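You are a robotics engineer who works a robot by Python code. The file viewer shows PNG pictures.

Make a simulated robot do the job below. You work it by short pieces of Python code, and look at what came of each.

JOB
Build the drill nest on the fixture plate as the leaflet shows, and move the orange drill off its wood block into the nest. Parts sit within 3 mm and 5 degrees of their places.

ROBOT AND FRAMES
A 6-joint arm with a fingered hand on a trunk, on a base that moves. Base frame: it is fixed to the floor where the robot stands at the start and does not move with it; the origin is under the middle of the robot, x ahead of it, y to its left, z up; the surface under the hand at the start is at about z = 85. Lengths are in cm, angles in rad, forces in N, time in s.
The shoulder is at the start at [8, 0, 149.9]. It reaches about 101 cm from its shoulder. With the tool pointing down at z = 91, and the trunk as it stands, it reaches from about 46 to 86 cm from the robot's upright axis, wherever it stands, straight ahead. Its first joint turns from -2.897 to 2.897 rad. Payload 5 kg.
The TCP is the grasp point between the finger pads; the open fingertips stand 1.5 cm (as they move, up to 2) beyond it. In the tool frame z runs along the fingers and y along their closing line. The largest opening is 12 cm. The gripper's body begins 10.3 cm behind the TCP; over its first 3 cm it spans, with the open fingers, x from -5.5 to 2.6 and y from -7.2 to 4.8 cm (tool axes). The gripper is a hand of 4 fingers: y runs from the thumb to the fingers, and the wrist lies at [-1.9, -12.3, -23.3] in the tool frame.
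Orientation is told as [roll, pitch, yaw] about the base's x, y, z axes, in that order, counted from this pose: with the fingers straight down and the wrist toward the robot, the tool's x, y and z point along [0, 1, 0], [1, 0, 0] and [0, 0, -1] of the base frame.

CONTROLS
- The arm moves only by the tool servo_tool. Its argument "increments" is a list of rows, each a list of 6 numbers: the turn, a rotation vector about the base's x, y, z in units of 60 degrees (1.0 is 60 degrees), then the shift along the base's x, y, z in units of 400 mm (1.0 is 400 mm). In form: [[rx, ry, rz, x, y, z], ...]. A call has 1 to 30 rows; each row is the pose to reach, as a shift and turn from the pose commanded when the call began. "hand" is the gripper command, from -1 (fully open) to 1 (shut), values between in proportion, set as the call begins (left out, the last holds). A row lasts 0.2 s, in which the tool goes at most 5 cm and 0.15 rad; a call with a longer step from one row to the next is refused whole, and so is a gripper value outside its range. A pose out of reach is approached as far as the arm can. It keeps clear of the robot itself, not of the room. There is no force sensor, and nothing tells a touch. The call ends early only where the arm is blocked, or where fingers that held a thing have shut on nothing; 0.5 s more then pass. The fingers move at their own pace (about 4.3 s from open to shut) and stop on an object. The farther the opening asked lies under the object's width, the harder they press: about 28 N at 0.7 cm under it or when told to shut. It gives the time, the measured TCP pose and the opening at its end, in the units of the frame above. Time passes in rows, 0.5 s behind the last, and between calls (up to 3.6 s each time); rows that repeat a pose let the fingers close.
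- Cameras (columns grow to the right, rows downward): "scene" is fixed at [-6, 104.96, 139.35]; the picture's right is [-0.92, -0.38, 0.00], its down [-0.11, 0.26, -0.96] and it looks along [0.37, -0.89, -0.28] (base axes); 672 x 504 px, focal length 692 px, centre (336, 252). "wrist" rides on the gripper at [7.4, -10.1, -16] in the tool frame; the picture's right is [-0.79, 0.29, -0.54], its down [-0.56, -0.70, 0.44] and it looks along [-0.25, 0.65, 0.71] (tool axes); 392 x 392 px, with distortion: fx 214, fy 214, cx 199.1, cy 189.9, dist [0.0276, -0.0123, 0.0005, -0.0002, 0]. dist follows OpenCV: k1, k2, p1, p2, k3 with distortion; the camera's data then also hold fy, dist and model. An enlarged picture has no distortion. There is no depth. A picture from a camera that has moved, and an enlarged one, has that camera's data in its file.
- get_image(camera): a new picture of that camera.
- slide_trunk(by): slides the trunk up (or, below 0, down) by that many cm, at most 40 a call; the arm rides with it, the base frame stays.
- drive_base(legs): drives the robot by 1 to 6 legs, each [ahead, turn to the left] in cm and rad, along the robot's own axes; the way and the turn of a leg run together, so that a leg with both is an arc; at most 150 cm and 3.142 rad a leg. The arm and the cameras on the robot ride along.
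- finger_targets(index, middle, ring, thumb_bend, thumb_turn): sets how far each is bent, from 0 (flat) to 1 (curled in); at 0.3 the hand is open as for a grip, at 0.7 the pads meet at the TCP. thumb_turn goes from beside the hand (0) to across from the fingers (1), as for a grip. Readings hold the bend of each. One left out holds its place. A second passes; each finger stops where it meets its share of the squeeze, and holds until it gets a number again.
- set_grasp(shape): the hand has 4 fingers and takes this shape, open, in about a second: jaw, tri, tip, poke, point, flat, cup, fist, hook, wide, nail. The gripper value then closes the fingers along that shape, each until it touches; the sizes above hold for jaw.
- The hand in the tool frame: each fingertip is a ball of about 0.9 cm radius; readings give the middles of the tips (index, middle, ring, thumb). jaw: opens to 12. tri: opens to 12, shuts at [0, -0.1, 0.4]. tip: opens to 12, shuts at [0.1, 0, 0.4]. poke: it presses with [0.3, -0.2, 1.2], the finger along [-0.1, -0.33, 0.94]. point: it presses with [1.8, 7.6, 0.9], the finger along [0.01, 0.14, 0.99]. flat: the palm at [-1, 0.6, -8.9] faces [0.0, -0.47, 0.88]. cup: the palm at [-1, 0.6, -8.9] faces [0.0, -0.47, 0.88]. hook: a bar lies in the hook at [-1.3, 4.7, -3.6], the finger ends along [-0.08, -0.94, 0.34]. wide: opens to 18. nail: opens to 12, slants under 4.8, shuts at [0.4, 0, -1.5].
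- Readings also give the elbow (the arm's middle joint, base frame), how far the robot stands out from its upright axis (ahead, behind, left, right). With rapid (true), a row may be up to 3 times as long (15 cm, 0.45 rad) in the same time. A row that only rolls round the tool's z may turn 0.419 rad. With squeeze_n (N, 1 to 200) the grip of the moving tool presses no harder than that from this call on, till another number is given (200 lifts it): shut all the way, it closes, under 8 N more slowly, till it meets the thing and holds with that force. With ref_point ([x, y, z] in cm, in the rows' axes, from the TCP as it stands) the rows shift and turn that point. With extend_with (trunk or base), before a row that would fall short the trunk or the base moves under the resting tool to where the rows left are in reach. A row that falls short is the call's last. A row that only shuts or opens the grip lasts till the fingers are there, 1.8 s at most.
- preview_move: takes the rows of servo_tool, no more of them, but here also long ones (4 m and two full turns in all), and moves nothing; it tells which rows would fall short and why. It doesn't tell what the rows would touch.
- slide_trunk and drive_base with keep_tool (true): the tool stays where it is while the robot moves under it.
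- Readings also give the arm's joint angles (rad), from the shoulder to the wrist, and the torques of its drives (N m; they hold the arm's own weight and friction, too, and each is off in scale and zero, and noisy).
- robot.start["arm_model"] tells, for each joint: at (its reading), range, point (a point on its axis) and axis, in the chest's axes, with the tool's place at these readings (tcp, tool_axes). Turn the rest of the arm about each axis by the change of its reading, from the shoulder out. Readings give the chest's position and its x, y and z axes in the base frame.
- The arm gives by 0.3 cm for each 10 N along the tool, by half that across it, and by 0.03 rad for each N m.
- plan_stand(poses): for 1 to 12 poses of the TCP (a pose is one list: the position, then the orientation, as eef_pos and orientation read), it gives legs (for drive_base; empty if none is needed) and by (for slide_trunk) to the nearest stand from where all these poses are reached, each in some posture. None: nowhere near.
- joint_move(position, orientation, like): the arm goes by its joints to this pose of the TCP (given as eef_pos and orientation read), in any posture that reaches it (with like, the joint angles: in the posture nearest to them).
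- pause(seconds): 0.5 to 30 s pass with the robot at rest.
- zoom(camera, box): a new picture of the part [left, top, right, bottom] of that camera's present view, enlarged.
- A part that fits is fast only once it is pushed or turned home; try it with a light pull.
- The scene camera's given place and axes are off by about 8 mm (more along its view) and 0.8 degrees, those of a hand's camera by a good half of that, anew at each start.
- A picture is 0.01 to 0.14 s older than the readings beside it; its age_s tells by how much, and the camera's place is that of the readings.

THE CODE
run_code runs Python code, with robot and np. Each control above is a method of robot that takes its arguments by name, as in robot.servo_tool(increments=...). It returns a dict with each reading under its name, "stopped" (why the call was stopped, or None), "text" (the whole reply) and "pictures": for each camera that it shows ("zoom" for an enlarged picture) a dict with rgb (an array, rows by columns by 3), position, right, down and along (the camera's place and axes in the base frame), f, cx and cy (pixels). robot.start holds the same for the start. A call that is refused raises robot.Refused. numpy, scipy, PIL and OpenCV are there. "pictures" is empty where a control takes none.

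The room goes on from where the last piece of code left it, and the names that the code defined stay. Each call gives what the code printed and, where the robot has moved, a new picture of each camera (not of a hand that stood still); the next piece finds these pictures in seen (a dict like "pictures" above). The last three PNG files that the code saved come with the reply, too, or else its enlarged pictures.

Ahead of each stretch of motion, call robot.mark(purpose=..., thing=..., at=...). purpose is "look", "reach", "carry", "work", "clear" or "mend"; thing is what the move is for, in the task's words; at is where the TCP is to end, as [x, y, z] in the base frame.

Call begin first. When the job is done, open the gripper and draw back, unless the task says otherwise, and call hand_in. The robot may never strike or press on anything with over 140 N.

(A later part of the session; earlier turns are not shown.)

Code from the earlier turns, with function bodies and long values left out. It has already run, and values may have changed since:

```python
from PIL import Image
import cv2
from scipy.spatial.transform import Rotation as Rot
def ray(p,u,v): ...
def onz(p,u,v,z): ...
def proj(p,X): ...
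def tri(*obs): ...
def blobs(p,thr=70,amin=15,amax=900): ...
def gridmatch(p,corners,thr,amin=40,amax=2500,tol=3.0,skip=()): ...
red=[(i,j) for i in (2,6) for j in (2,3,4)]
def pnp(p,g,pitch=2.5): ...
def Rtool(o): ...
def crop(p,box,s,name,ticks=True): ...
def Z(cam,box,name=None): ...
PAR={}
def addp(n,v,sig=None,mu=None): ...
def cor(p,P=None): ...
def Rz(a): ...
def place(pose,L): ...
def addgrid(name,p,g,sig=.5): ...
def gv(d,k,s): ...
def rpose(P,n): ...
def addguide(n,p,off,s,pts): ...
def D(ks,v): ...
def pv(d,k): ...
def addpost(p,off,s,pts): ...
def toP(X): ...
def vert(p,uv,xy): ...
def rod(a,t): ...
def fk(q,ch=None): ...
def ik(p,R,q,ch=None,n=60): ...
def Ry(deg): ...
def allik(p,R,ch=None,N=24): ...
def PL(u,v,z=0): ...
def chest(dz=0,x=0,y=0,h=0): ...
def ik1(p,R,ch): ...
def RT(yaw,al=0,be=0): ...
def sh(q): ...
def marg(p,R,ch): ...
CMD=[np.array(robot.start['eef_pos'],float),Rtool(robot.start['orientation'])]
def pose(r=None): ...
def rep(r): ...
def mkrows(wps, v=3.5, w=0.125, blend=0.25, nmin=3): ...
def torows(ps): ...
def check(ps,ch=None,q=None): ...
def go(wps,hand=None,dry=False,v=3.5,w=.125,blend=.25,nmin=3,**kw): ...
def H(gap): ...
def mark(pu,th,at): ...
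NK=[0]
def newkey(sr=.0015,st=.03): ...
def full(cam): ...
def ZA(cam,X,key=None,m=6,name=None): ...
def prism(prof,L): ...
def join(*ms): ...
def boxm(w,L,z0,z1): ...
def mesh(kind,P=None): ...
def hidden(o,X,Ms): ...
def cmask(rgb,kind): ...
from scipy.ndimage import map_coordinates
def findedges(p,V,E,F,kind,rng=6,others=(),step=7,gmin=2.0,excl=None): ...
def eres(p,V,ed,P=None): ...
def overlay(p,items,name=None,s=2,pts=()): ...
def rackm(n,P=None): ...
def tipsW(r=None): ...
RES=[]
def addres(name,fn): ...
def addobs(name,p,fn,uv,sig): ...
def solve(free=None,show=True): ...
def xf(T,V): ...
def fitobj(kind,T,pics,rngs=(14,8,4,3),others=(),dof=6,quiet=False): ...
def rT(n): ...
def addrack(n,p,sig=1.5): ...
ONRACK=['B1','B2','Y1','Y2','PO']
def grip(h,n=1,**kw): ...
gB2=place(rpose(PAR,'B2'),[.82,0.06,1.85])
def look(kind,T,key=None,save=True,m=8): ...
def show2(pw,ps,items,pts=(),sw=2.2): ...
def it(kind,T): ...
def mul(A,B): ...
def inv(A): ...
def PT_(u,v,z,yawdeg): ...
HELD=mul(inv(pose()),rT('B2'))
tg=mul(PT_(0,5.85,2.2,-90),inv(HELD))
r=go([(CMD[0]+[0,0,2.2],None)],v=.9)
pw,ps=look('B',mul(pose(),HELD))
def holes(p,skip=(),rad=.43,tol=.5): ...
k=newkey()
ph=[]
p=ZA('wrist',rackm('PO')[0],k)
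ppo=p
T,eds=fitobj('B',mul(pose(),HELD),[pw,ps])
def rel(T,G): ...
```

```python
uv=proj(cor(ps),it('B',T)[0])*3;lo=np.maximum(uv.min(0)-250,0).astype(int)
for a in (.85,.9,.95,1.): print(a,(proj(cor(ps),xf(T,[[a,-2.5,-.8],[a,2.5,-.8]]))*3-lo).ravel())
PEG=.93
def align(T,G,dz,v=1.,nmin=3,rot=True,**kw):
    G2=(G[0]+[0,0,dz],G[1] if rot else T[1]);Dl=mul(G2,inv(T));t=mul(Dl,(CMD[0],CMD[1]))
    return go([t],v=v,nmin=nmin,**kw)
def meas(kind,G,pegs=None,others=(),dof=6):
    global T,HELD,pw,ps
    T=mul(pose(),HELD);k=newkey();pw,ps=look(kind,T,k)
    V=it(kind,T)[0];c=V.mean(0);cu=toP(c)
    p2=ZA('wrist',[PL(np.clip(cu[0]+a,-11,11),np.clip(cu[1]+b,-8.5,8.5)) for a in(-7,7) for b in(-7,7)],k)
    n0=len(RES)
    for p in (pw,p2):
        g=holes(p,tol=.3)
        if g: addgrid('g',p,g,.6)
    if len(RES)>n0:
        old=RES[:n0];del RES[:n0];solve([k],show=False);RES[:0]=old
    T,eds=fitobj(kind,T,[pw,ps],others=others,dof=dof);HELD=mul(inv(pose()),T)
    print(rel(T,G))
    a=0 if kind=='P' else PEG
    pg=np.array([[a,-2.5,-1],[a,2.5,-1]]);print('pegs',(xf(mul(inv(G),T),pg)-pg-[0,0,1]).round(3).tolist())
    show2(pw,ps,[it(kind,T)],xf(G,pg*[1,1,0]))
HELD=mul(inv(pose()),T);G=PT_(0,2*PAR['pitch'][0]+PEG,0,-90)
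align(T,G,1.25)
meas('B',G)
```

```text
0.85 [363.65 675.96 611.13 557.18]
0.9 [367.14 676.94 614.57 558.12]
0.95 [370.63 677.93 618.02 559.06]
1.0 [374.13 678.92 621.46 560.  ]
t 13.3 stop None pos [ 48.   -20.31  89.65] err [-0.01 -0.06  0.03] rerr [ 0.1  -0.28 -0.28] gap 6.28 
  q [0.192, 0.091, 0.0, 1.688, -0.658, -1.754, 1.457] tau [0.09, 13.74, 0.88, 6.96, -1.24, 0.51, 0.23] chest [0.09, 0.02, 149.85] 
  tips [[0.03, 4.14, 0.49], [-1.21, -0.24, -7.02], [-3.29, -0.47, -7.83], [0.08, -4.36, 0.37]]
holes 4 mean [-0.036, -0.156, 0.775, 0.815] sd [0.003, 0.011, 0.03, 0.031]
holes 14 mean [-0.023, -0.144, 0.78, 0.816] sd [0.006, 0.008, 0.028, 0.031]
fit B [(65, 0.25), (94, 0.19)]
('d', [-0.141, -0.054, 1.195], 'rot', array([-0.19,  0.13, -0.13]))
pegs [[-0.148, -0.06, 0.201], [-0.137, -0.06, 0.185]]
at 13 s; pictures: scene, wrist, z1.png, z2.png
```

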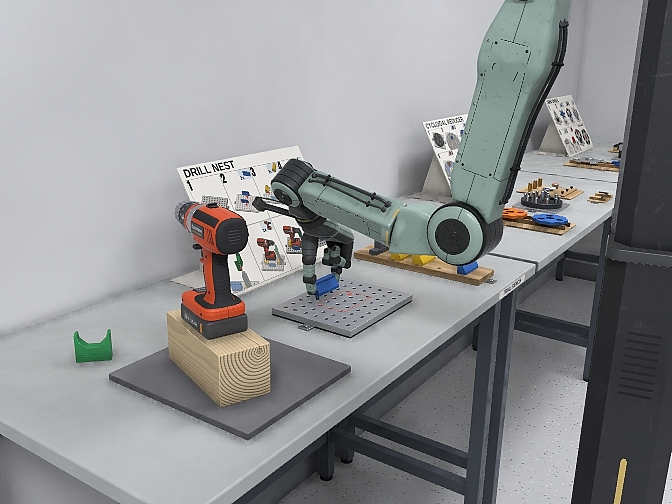

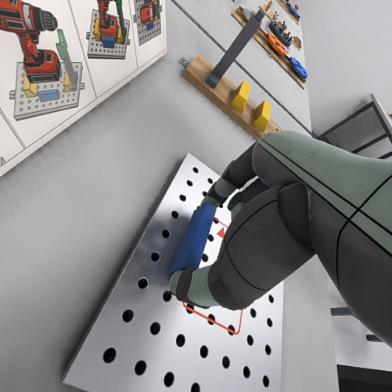

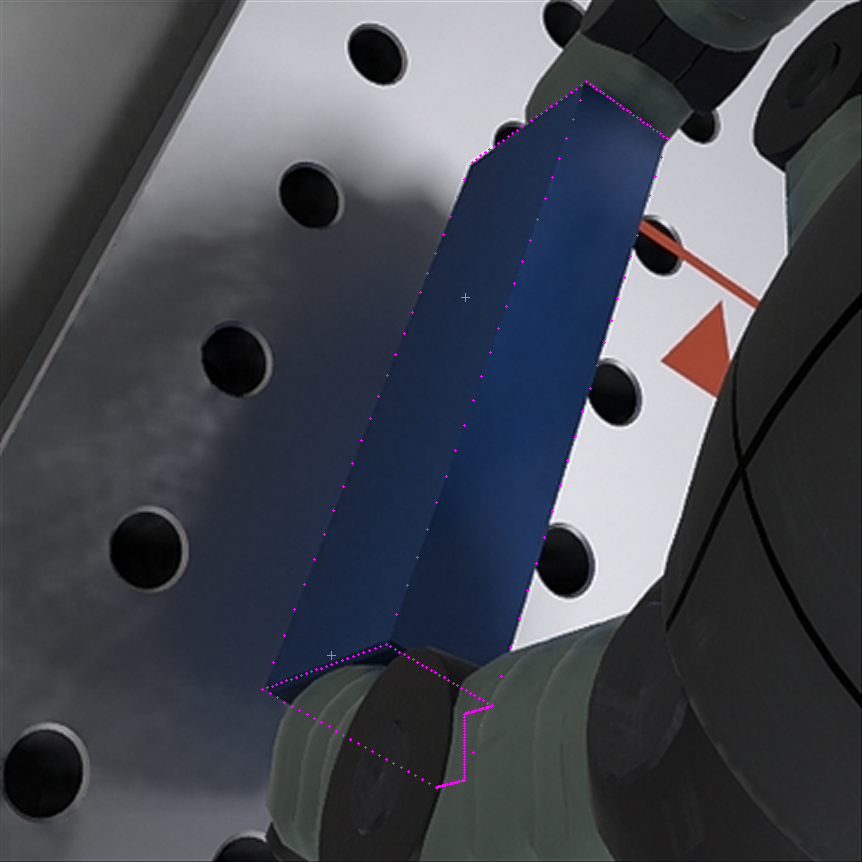

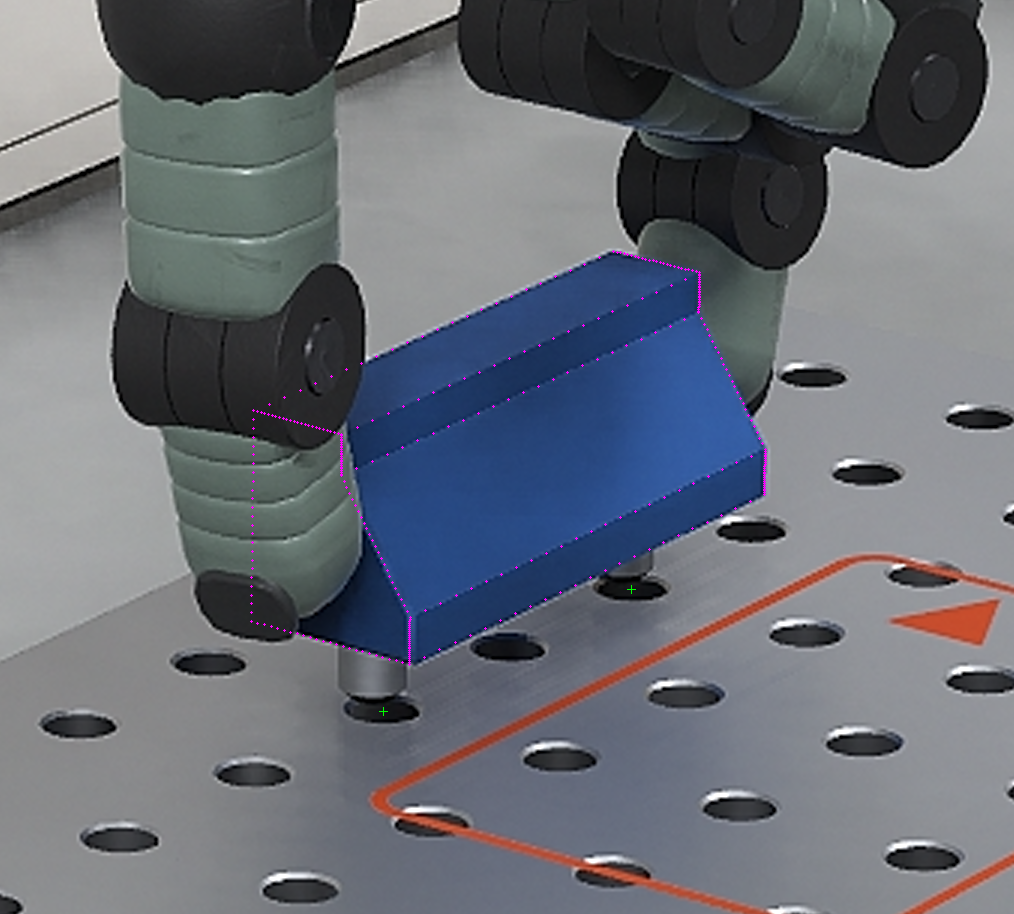

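```python
def newkey(sr=.002,st=.06):
    NK[0]+=1;k='k%d'%NK[0];addp(k,np.zeros(6),[sr]*3+[st]*3);return k
def feed(T,G,z1,z2,gain=1.):
    Dl=mul((G[0]+[0,0,z1],G[1]),inv(T));t=mul(Dl,(CMD[0],CMD[1]))
    p=t[0].copy();p[:2]=CMD[0][:2]+gain*(p[:2]-CMD[0][:2])
    return go([(p,t[1]),(p+[0,0,z2-z1],None)],v=.2,blend=.1)
feed(T,G,1.05,.45,.85)
meas('B',G)
```

```text
t 14.8 stop None pos [ 47.98 -20.34  89.41] err [ 0.09 -0.07  0.53] rerr [ 0.16 -0.31 -0.01] gap 6.26 
  q [0.192, 0.089, 0.0, 1.681, -0.658, -1.745, 1.454] tau [-0.7, 9.61, 1.04, 2.41, 0.26, 0.15, 0.08] chest [-0.24, -0.1, 149.74] 
  tips [[0.0, 4.2, 0.55], [-1.21, -0.24, -7.02], [-3.29, -0.47, -7.83], [0.1, -4.21, 0.26]]
holes 3 mean [0.202, -0.192, 0.803, 0.821] sd [0.017, 0.007, 0.005, 0.007]
holes 7 mean [0.178, -0.198, 0.791, 0.818] sd [0.029, 0.024, 0.022, 0.015]
fit B [(64, 0.26), (96, 0.2)]
('d', [-0.091, 0.017, 1.056], 'rot', array([-0.35,  1.32, -0.68]))
pegs [[-0.144, -0.0, 0.051], [-0.085, -0.001, 0.02]]
at 15 s; pictures: scene, wrist, z1.png, z2.png
```

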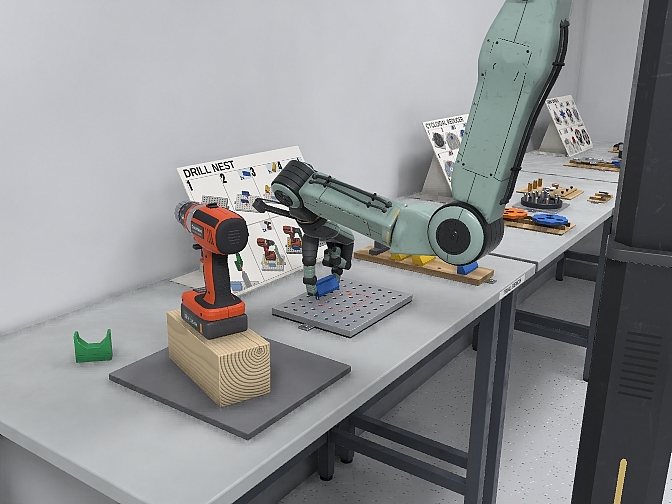

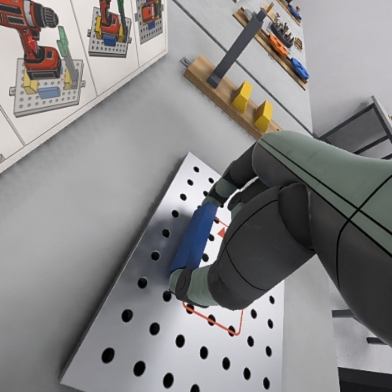

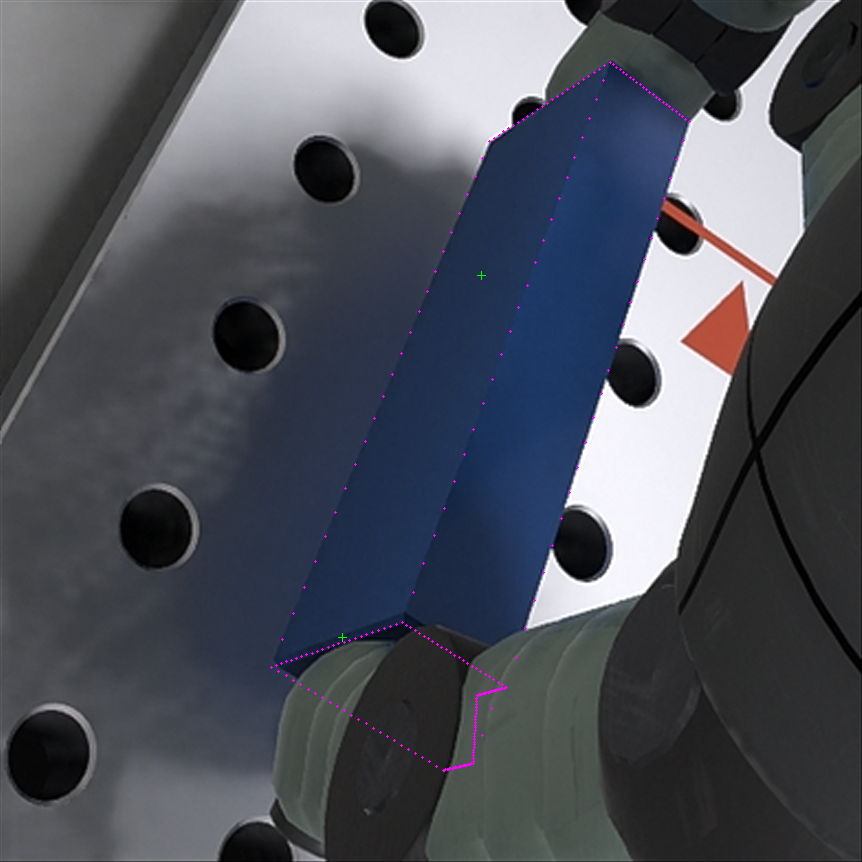

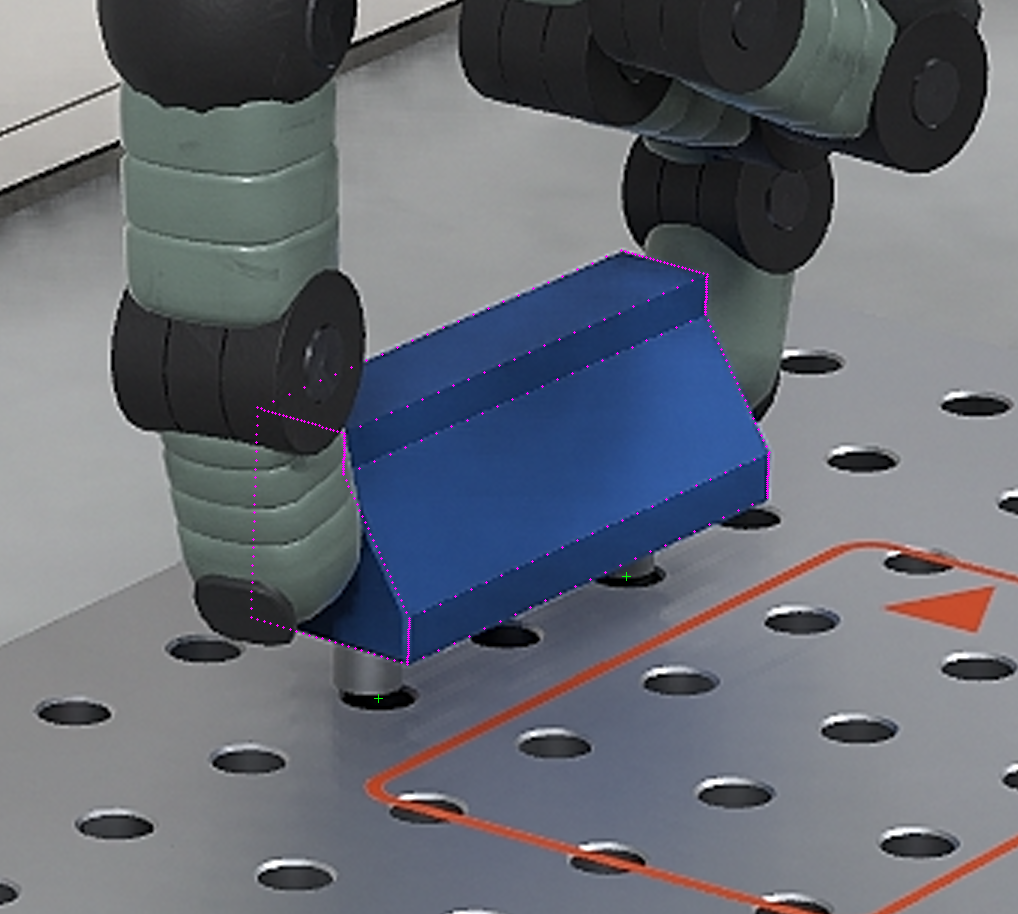

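```python
go([(CMD[0]+G[1]@[.17,0,.5],None)],v=.3)
meas('B',G)
```

```text
t 16.1 stop None pos [ 47.7  -20.24  89.33] err [-0.03 -0.   -0.05] rerr [0.07 0.06 0.28] gap 6.21 
  q [0.19, 0.086, 0.0, 1.686, -0.661, -1.749, 1.45] tau [-0.25, 14.12, 0.69, 6.99, -1.4, 0.03, 0.12] chest [0.09, -0.08, 149.81] 
  tips [[0.03, 4.1, 0.5], [-1.21, -0.24, -7.02], [-3.29, -0.47, -7.83], [0.1, -4.21, 0.26]]
holes 3 mean [0.208, -0.107, 0.794, 0.814] sd [0.007, 0.004, 0.011, 0.005]
holes 11 mean [0.199, -0.121, 0.793, 0.824] sd [0.031, 0.044, 0.018, 0.018]
fit B [(65, 0.2), (96, 0.2)]
('d', [0.055, -0.052, 0.943], 'rot', array([ 0.09,  1.07, -0.2 ]))
pegs [[0.027, -0.054, -0.078], [0.044, -0.054, -0.07]]
at 16 s; pictures: scene, wrist, z1.png, z2.png
```

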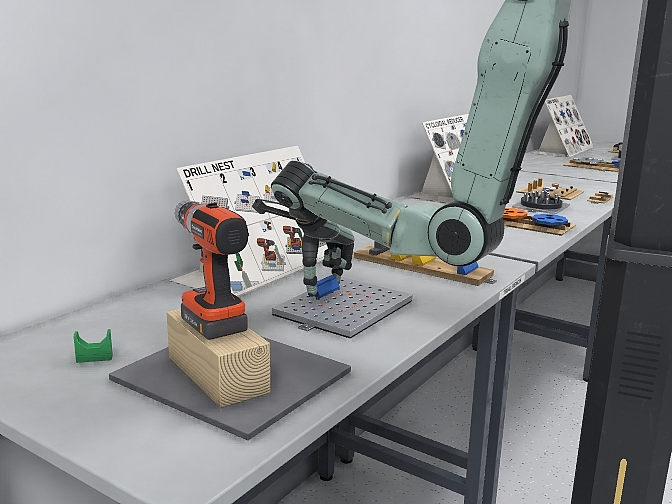

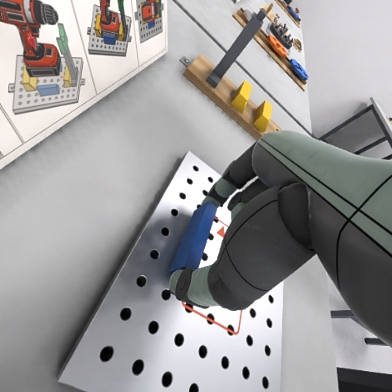

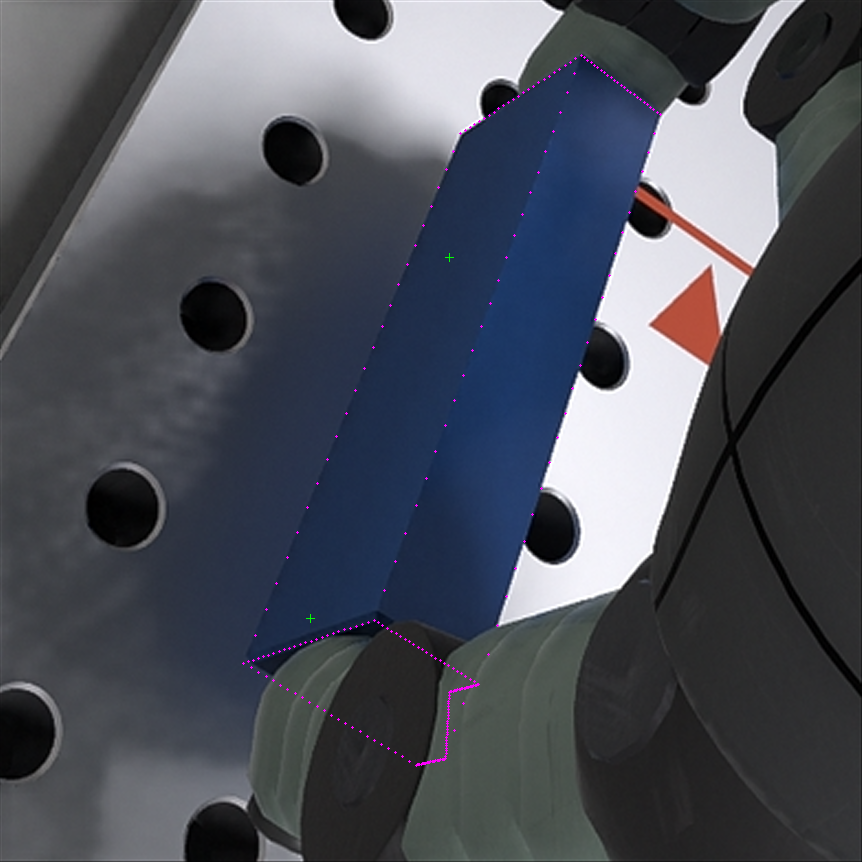

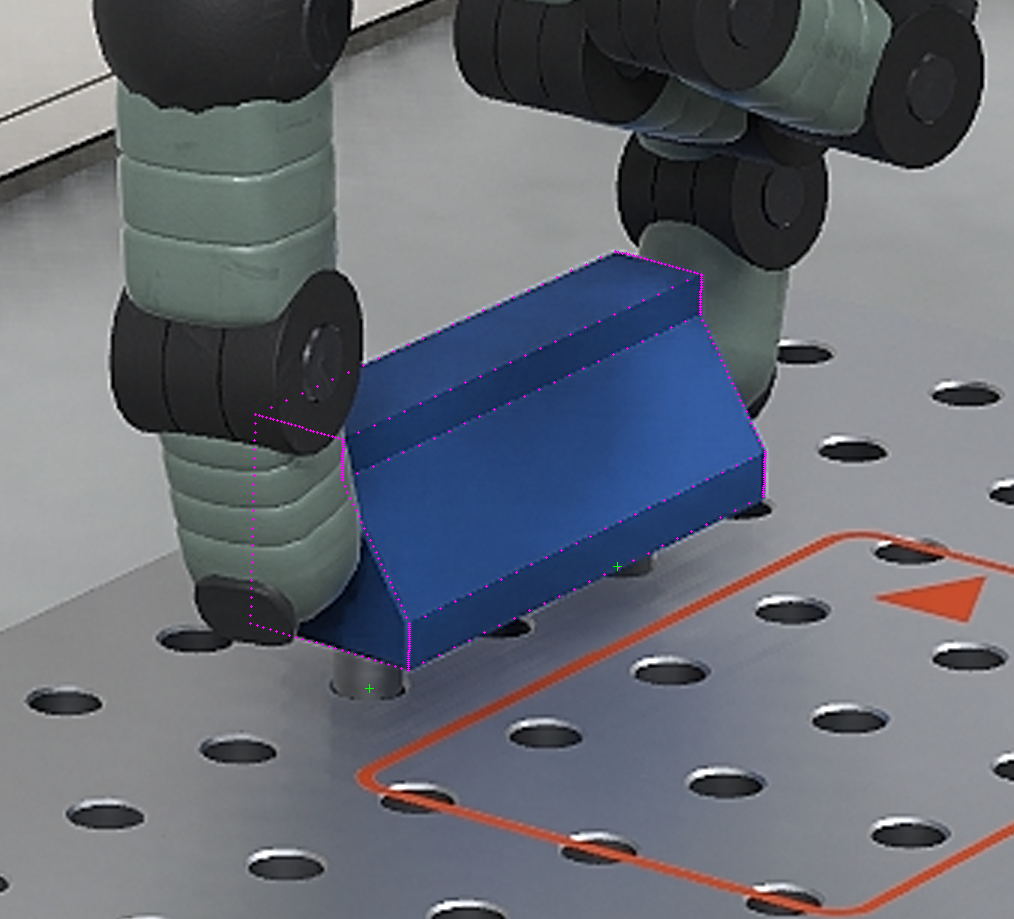

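```python
mark('work','press first blue guide home',CMD[0]-[0,0,1])
go([(CMD[0]+G[1]@[-.03,0.02,-1.7],None)],v=.45)
meas('B',G)
```

```text
t 17.5 stop None pos [ 47.87 -20.43  88.3 ] err [ 0.12 -0.17  0.62] rerr [-0.2  -0.36 -0.01] gap 6.18 
  q [0.192, 0.086, 0.0, 1.653, -0.658, -1.719, 1.473] tau [0.56, 7.98, 0.42, 2.57, 0.04, -0.3, -0.15] chest [-0.12, 0.14, 149.86] 
  tips [[0.03, 4.1, 0.5], [-1.21, -0.24, -7.02], [-3.29, -0.47, -7.83], [-0.04, -4.33, 0.33]]
holes 3 mean [0.06, -0.105, 0.793, 0.819] sd [0.005, 0.003, 0.006, 0.007]
holes 11 mean [0.057, -0.103, 0.79, 0.826] sd [0.015, 0.021, 0.016, 0.016]
fit B [(67, 0.23), (96, 0.32)]
('d', [0.047, 0.014, 0.064], 'rot', array([-0.03,  0.37, -0.24]))
pegs [[0.03, 0.01, -0.941], [0.051, 0.01, -0.943]]
at 17 s; pictures: scene, wrist, z1.png, z2.png
```

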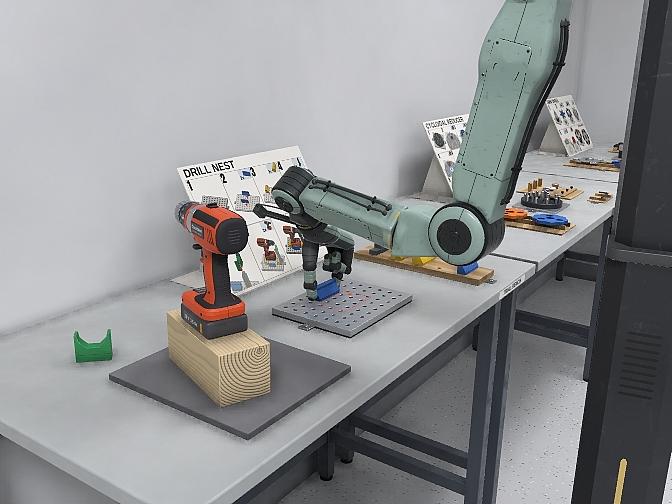

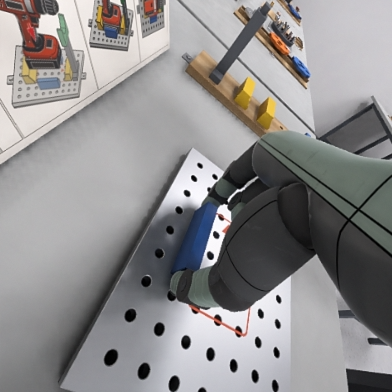

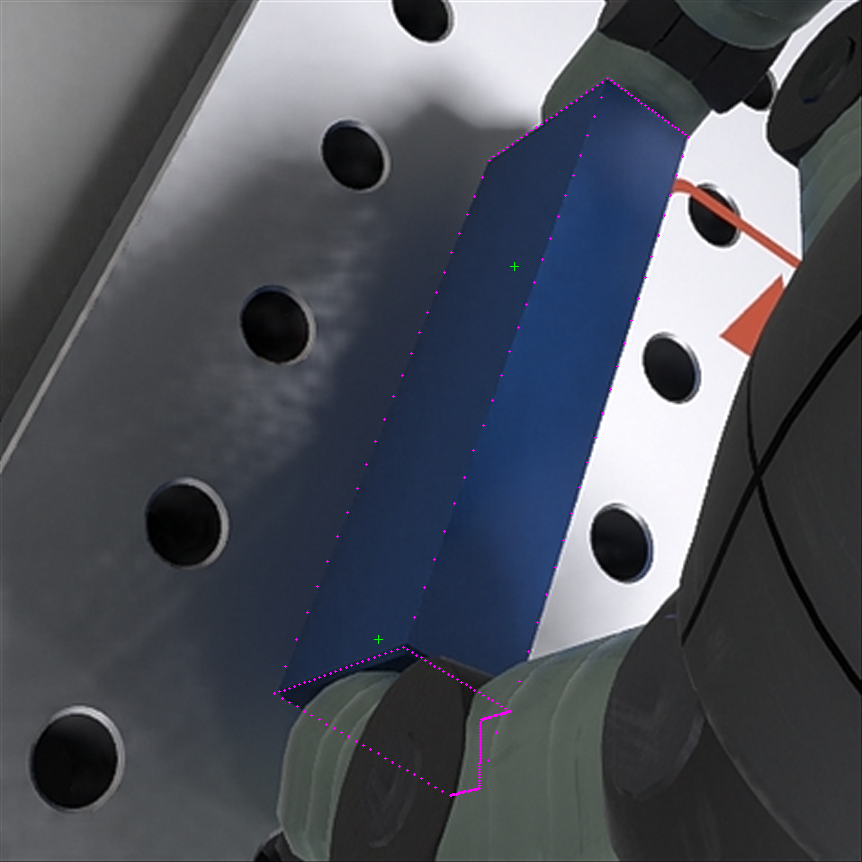

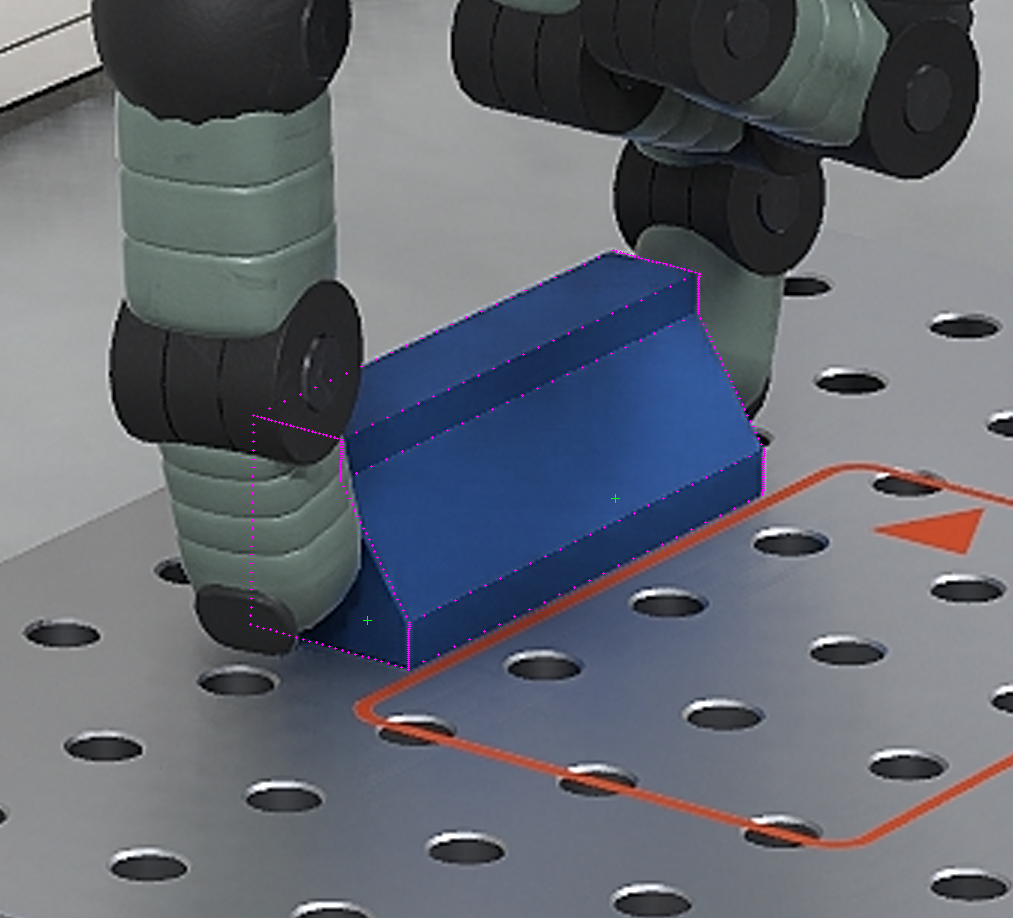

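```python
mark('work','light pull on first blue guide',CMD[0]+[0,0,1.05])
go([(CMD[0]+[0,0,1.05],None)],v=.5)
meas('B',G)
```

```text
t 18.5 stop None pos [ 47.78 -20.4   88.63] err [ 0.03 -0.14 -0.1 ] rerr [-0.    0.01  0.05] gap 6.19 
  q [0.19, 0.084, 0.0, 1.667, -0.66, -1.733, 1.464] tau [-1.4, 10.75, 0.54, 6.62, -1.31, -0.39, -0.06] chest [0.16, -0.08, 149.98] 
  tips [[0.03, 4.1, 0.5], [-1.21, -0.24, -7.02], [-3.29, -0.47, -7.83], [-0.04, -4.33, 0.33]]
holes 4 mean [0.18, -0.15, 0.791, 0.825] sd [0.007, 0.014, 0.009, 0.014]
holes 15 mean [0.178, -0.167, 0.786, 0.823] sd [0.023, 0.033, 0.02, 0.017]
fit B [(67, 0.21), (96, 0.3)]
('d', [0.073, -0.041, 0.2], 'rot', array([0.09, 2.79, 0.28]))
pegs [[0.035, -0.035, -0.849], [0.011, -0.035, -0.84]]
at 19 s; pictures: scene, wrist, z1.png, z2.png
```

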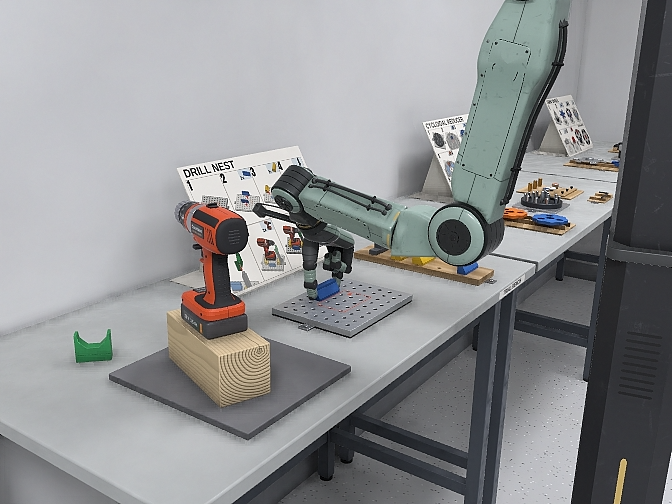

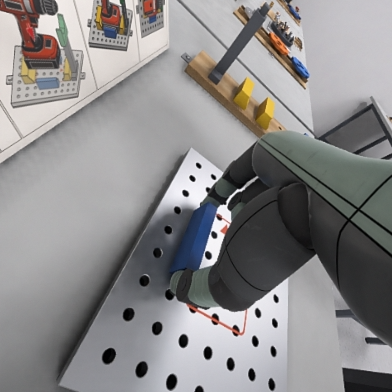

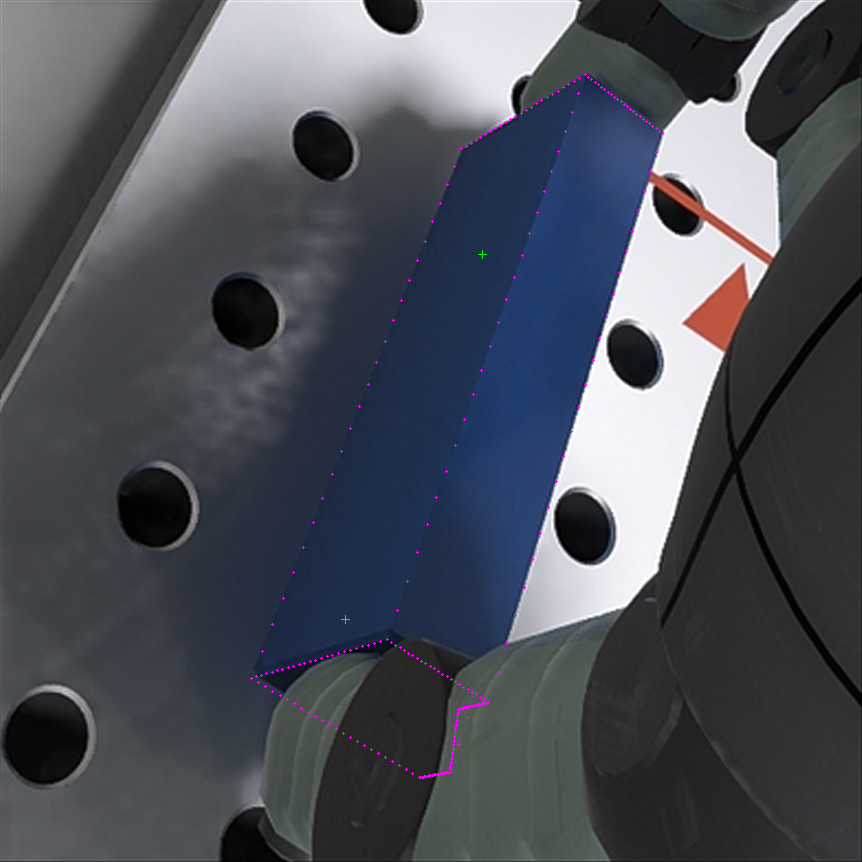

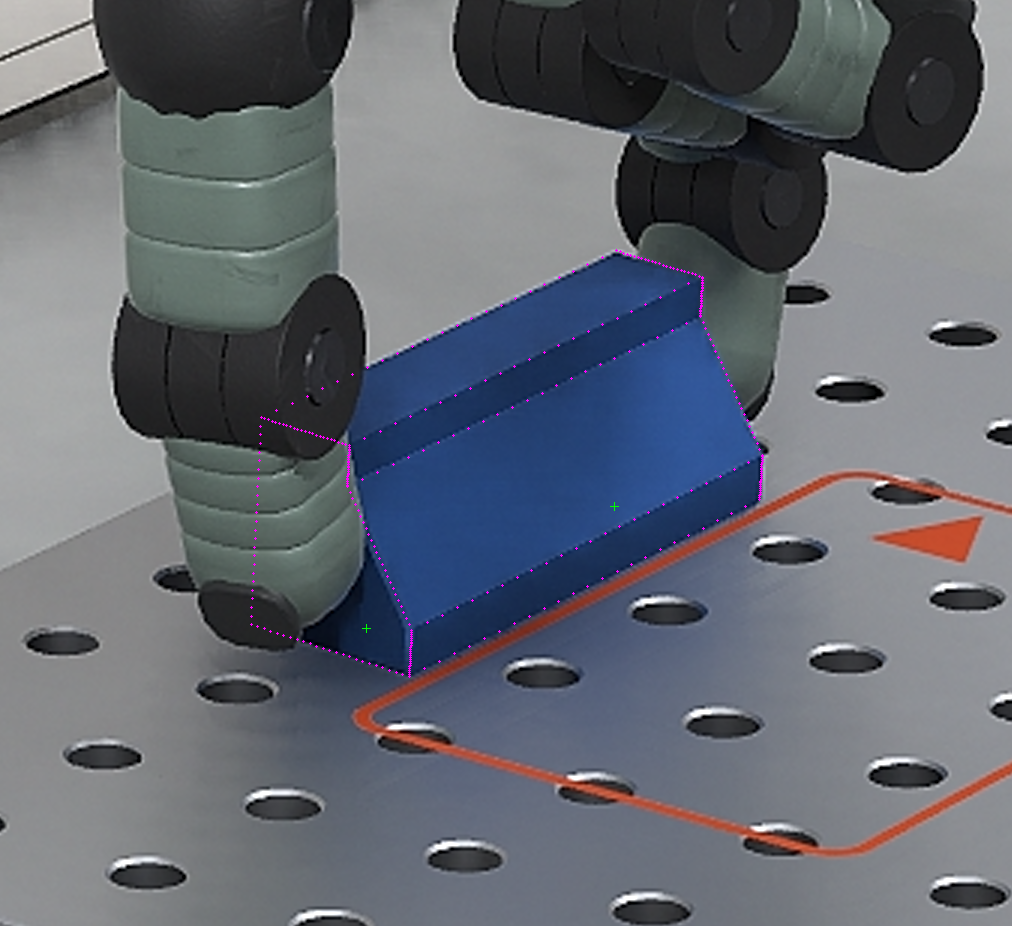

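```python
mark('work','press first blue guide home',CMD[0]-[0,0,.3])
go([(CMD[0]+G[1]@[-.08,0,-1.65],None)],v=.45,hand=1,squeeze_n=40)
meas('B',G)
```

```text
t 20.0 stop None pos [ 47.89 -20.42  88.19] err [ 0.06 -0.14  1.11] rerr [-0.19 -0.59 -0.29] gap 6.16 
  q [0.19, 0.091, 0.0, 1.644, -0.66, -1.717, 1.482] tau [-1.83, 4.96, 0.69, -1.6, 1.79, 0.43, -0.09] chest [-0.24, 0.14, 149.83] 
  tips [[0.03, 4.1, 0.5], [-1.21, -0.24, -7.02], [-3.29, -0.47, -7.83], [-0.15, -4.27, 0.32]]
holes 3 mean [0.047, -0.128, 0.798, 0.831] sd [0.01, 0.004, 0.007, 0.021]
holes 12 mean [0.045, -0.141, 0.794, 0.826] sd [0.025, 0.024, 0.017, 0.019]
fit B [(66, 0.12), (96, 0.18)]
('d', [0.031, -0.045, 0.068], 'rot', array([0.08, 0.3 , 0.58]))
pegs [[0.051, -0.034, -0.941], [0.0, -0.034, -0.934]]
at 20 s; pictures: scene, wrist, z1.png, z2.png
```

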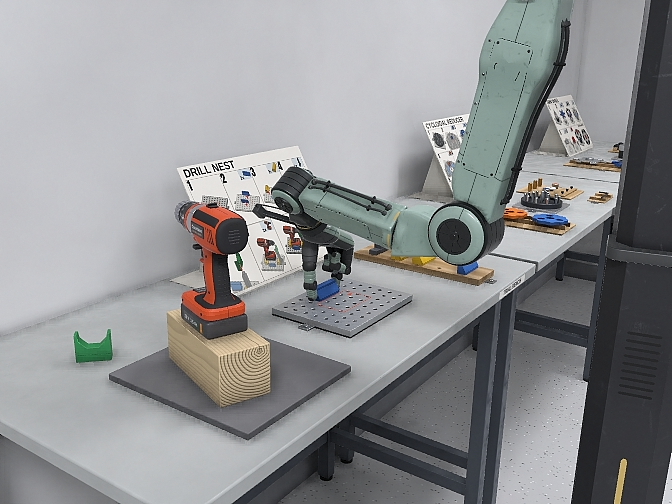

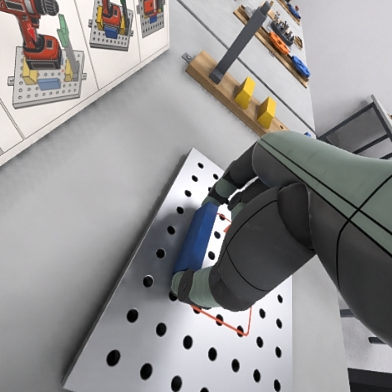

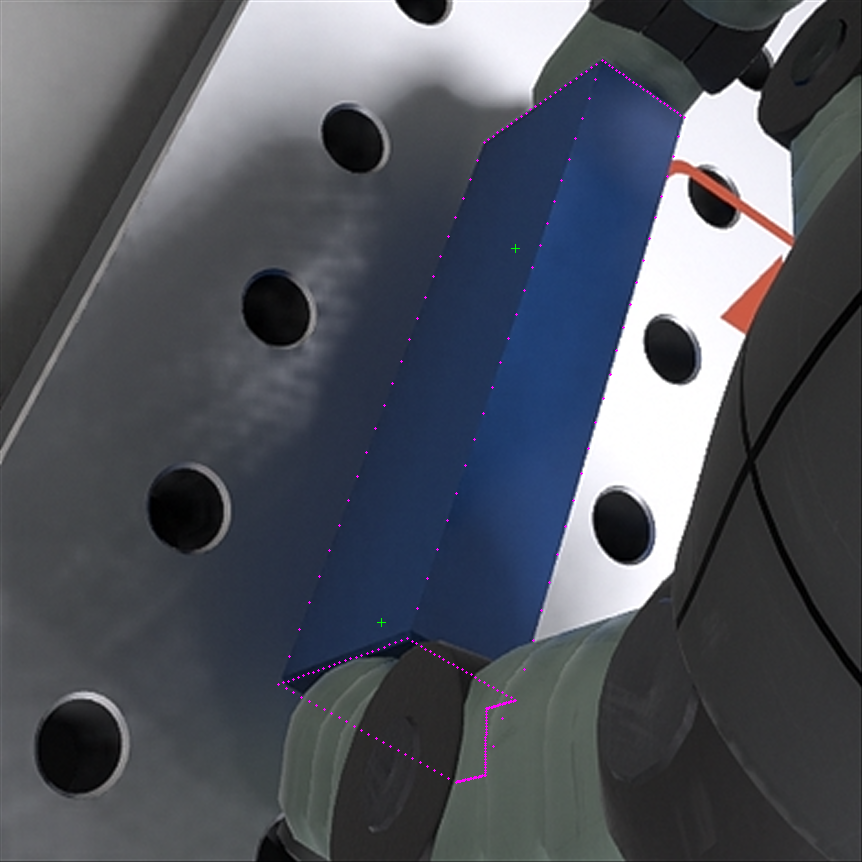

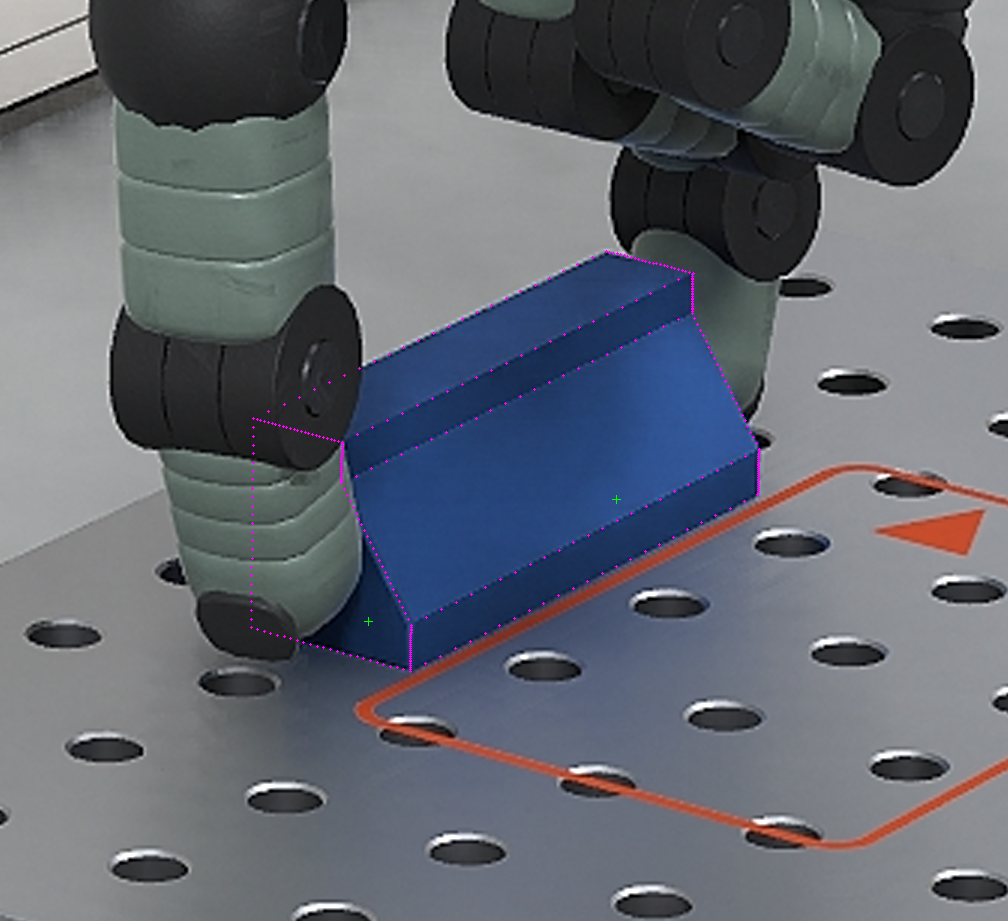

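```python
mark('work','light pull on first blue guide',CMD[0]+[0,0,1.65])
go([(CMD[0]+[0,0,1.7],None)],v=.6)
meas('B',G)
```

```text
t 21.4 stop None pos [ 47.87 -20.24  88.76] err [ 0.04  0.04 -0.02] rerr [ 0.11 -0.01 -0.01] gap 6.13 
  q [0.19, 0.087, 0.0, 1.667, -0.66, -1.738, 1.461] tau [-1.83, 13.16, 0.9, 7.75, -1.37, 0.21, 0.12] chest [0.03, 0.03, 149.88] 
  tips [[0.03, 4.1, 0.5], [-1.21, -0.24, -7.02], [-3.29, -0.47, -7.83], [-0.01, -4.25, 0.34]]
holes 3 mean [0.01, -0.016, 0.788, 0.813] sd [0.015, 0.005, 0.005, 0.008]
holes 14 mean [0.031, 0.002, 0.78, 0.822] sd [0.021, 0.021, 0.015, 0.02]
fit B [(64, 0.12), (96, 0.24)]
('d', [0.034, -0.07, 0.428], 'rot', array([-0.07,  0.35,  0.66]))
pegs [[0.057, -0.061, -0.575], [-0.001, -0.061, -0.581]]
at 21 s; pictures: scene, wrist, z1.png, z2.png
```

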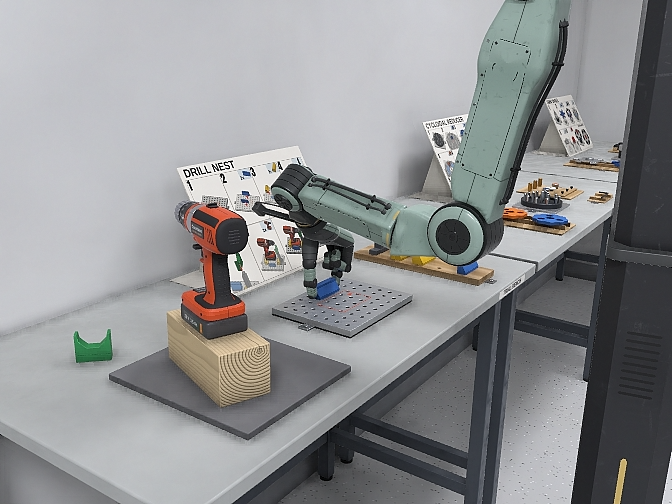

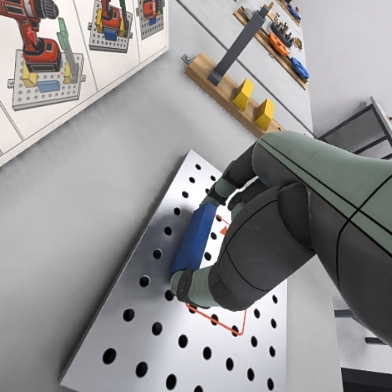

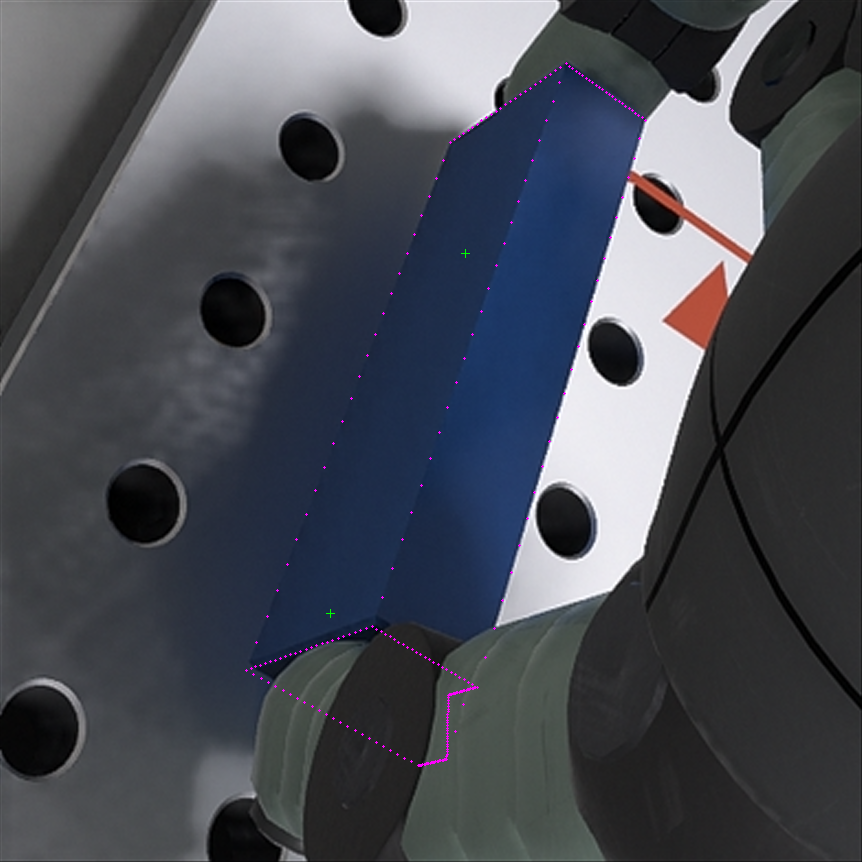

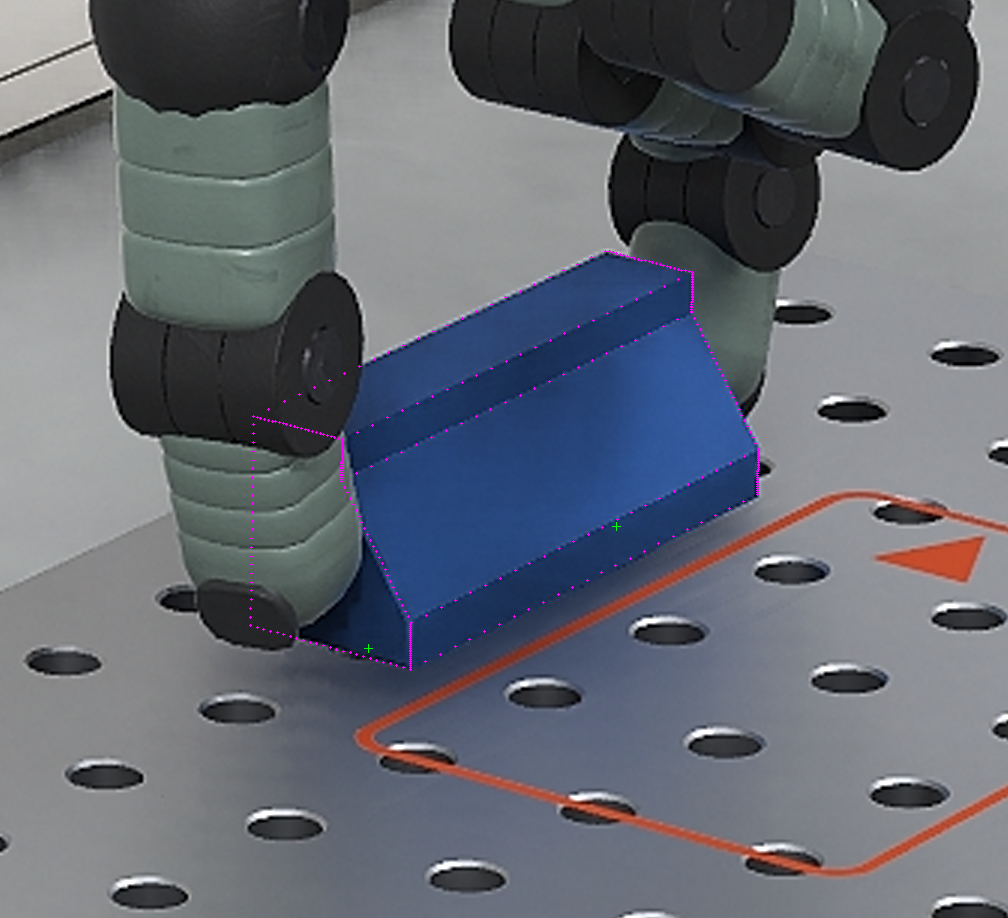

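```python
mark('work','seat first blue guide',CMD[0]-[0,0,.4])
go([(CMD[0]+[0,0,-.6],None)],v=.4)
def gpose(n,a,z,yaw,al=0,b=0):
    R=RT(yaw,al);return (place(rpose(PAR,n),[a,b,z])-R@[0.03,-.08,.42],R)
YW=np.degrees(PAR['plate'][3])
g=gpose('B1',.85,1.4,YW,-18)
mark('clear','first blue guide',CMD[0]+[0,0,6])
grip(H(9.3))
def trunk(by):
    r=robot.slide_trunk(by=by);CMD[0]=CMD[0]+[0,0,by];return rep(r)
trunk(6)
PLACED={'bf':('B',G)}
def verify(n,save=False):
    kind,G_=PLACED[n];p=ZA('scene',it(kind,G_)[0]);T_,e=fitobj(kind,G_,[p],rngs=(6,4,3),dof=4,others=[(it(*PLACED[m])[0],it(*PLACED[m])[2]) for m in PLACED if m!=n]);print(n,rel(T_,G_))
    if save: overlay(p,[it(*PLACED[m]) for m in PLACED],'z3.png')
verify('bf',True)
mark('reach','second blue guide',g[0])
wp=[(g[0]+[0,0,6],g[1]),(g[0]+[0,0,2.8],g[1])]
if not check(mkrows(wp)): go(wp,blend=.7)
k=newkey();pw,ps=look('B',rT('B1'),k);show2(pw,ps,[rackm('B1')],tipsW()[[0,3]])
```

```text
t 22.4 stop None pos [ 47.84 -20.4   88.44] err [ 0.01 -0.12  0.26] rerr [-0.06  0.03 -0.01] gap 6.13 
  q [0.19, 0.087, 0.0, 1.656, -0.66, -1.726, 1.471] tau [-1.24, 11.9, 0.19, 5.0, -0.74, 0.3, 0.2] chest [-0.01, 0.06, 149.9] 
  tips [[0.03, 4.1, 0.5], [-1.21, -0.24, -7.02], [-3.29, -0.47, -7.83], [-0.01, -4.25, 0.34]]
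t 24.0 stop None pos [ 47.84 -20.33  87.98] err [ 0.01 -0.05 -0.2 ] rerr [0.12 0.05 0.05] gap 9.23 
  q [0.19, 0.084, 0.0, 1.655, -0.658, -1.723, 1.471] tau [-1.75, 13.78, 1.41, 7.54, -1.22, 0.27, 0.32] chest [0.02, 0.04, 149.89] 
  tips [[0.04, 5.61, 0.52], [-1.21, -0.41, -5.55], [-3.24, -0.93, -6.63], [0.03, -5.72, 0.2]]
t 25.3 stop None pos [ 47.77 -20.25  94.06] err [-0.06  0.03 -0.12] rerr [0.12 0.05 0.05] gap 9.23 
  q [0.19, 0.084, 0.0, 1.651, -0.658, -1.723, 1.473] tau [-1.46, 13.07, 0.85, 6.74, -1.29, 0.28, 0.2] chest [-0.01, -0.07, 155.86] 
  tips [[0.04, 5.61, 0.52], [-1.21, -0.41, -5.55], [-3.29, -0.8, -6.47], [0.03, -5.72, 0.2]]
fit B [(114, 0.27)]
bf ('d', [0.256, -0.351, 0.187], 'rot', array([ 0.  , -0.  , -0.04]))
rows 14 bad [] qmin [ 0.21  0.04  1.4  -0.66 -1.72  0.68] qmax [ 1.02  0.2   1.71 -0.64 -1.33  1.45]
t 28.6 stop None pos [ 24.08 -50.25  91.17] err [-0.17 -0.22  0.02] rerr [ 0.07 -0.2  -0.14] gap 9.23 
  q [1.025, 0.202, 0.0, 1.401, -0.654, -1.326, 0.728] tau [-1.16, 15.57, 0.85, 7.69, -1.18, 0.69, 0.32] chest [-0.03, -0.08, 155.86] 
  tips [[0.04, 5.61, 0.52], [-1.21, -0.41, -5.55], [-3.29, -0.8, -6.47], [0.03, -5.72, 0.2]]
at 29 s; pictures: scene, wrist, z3.png, z1.png, z2.png
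```

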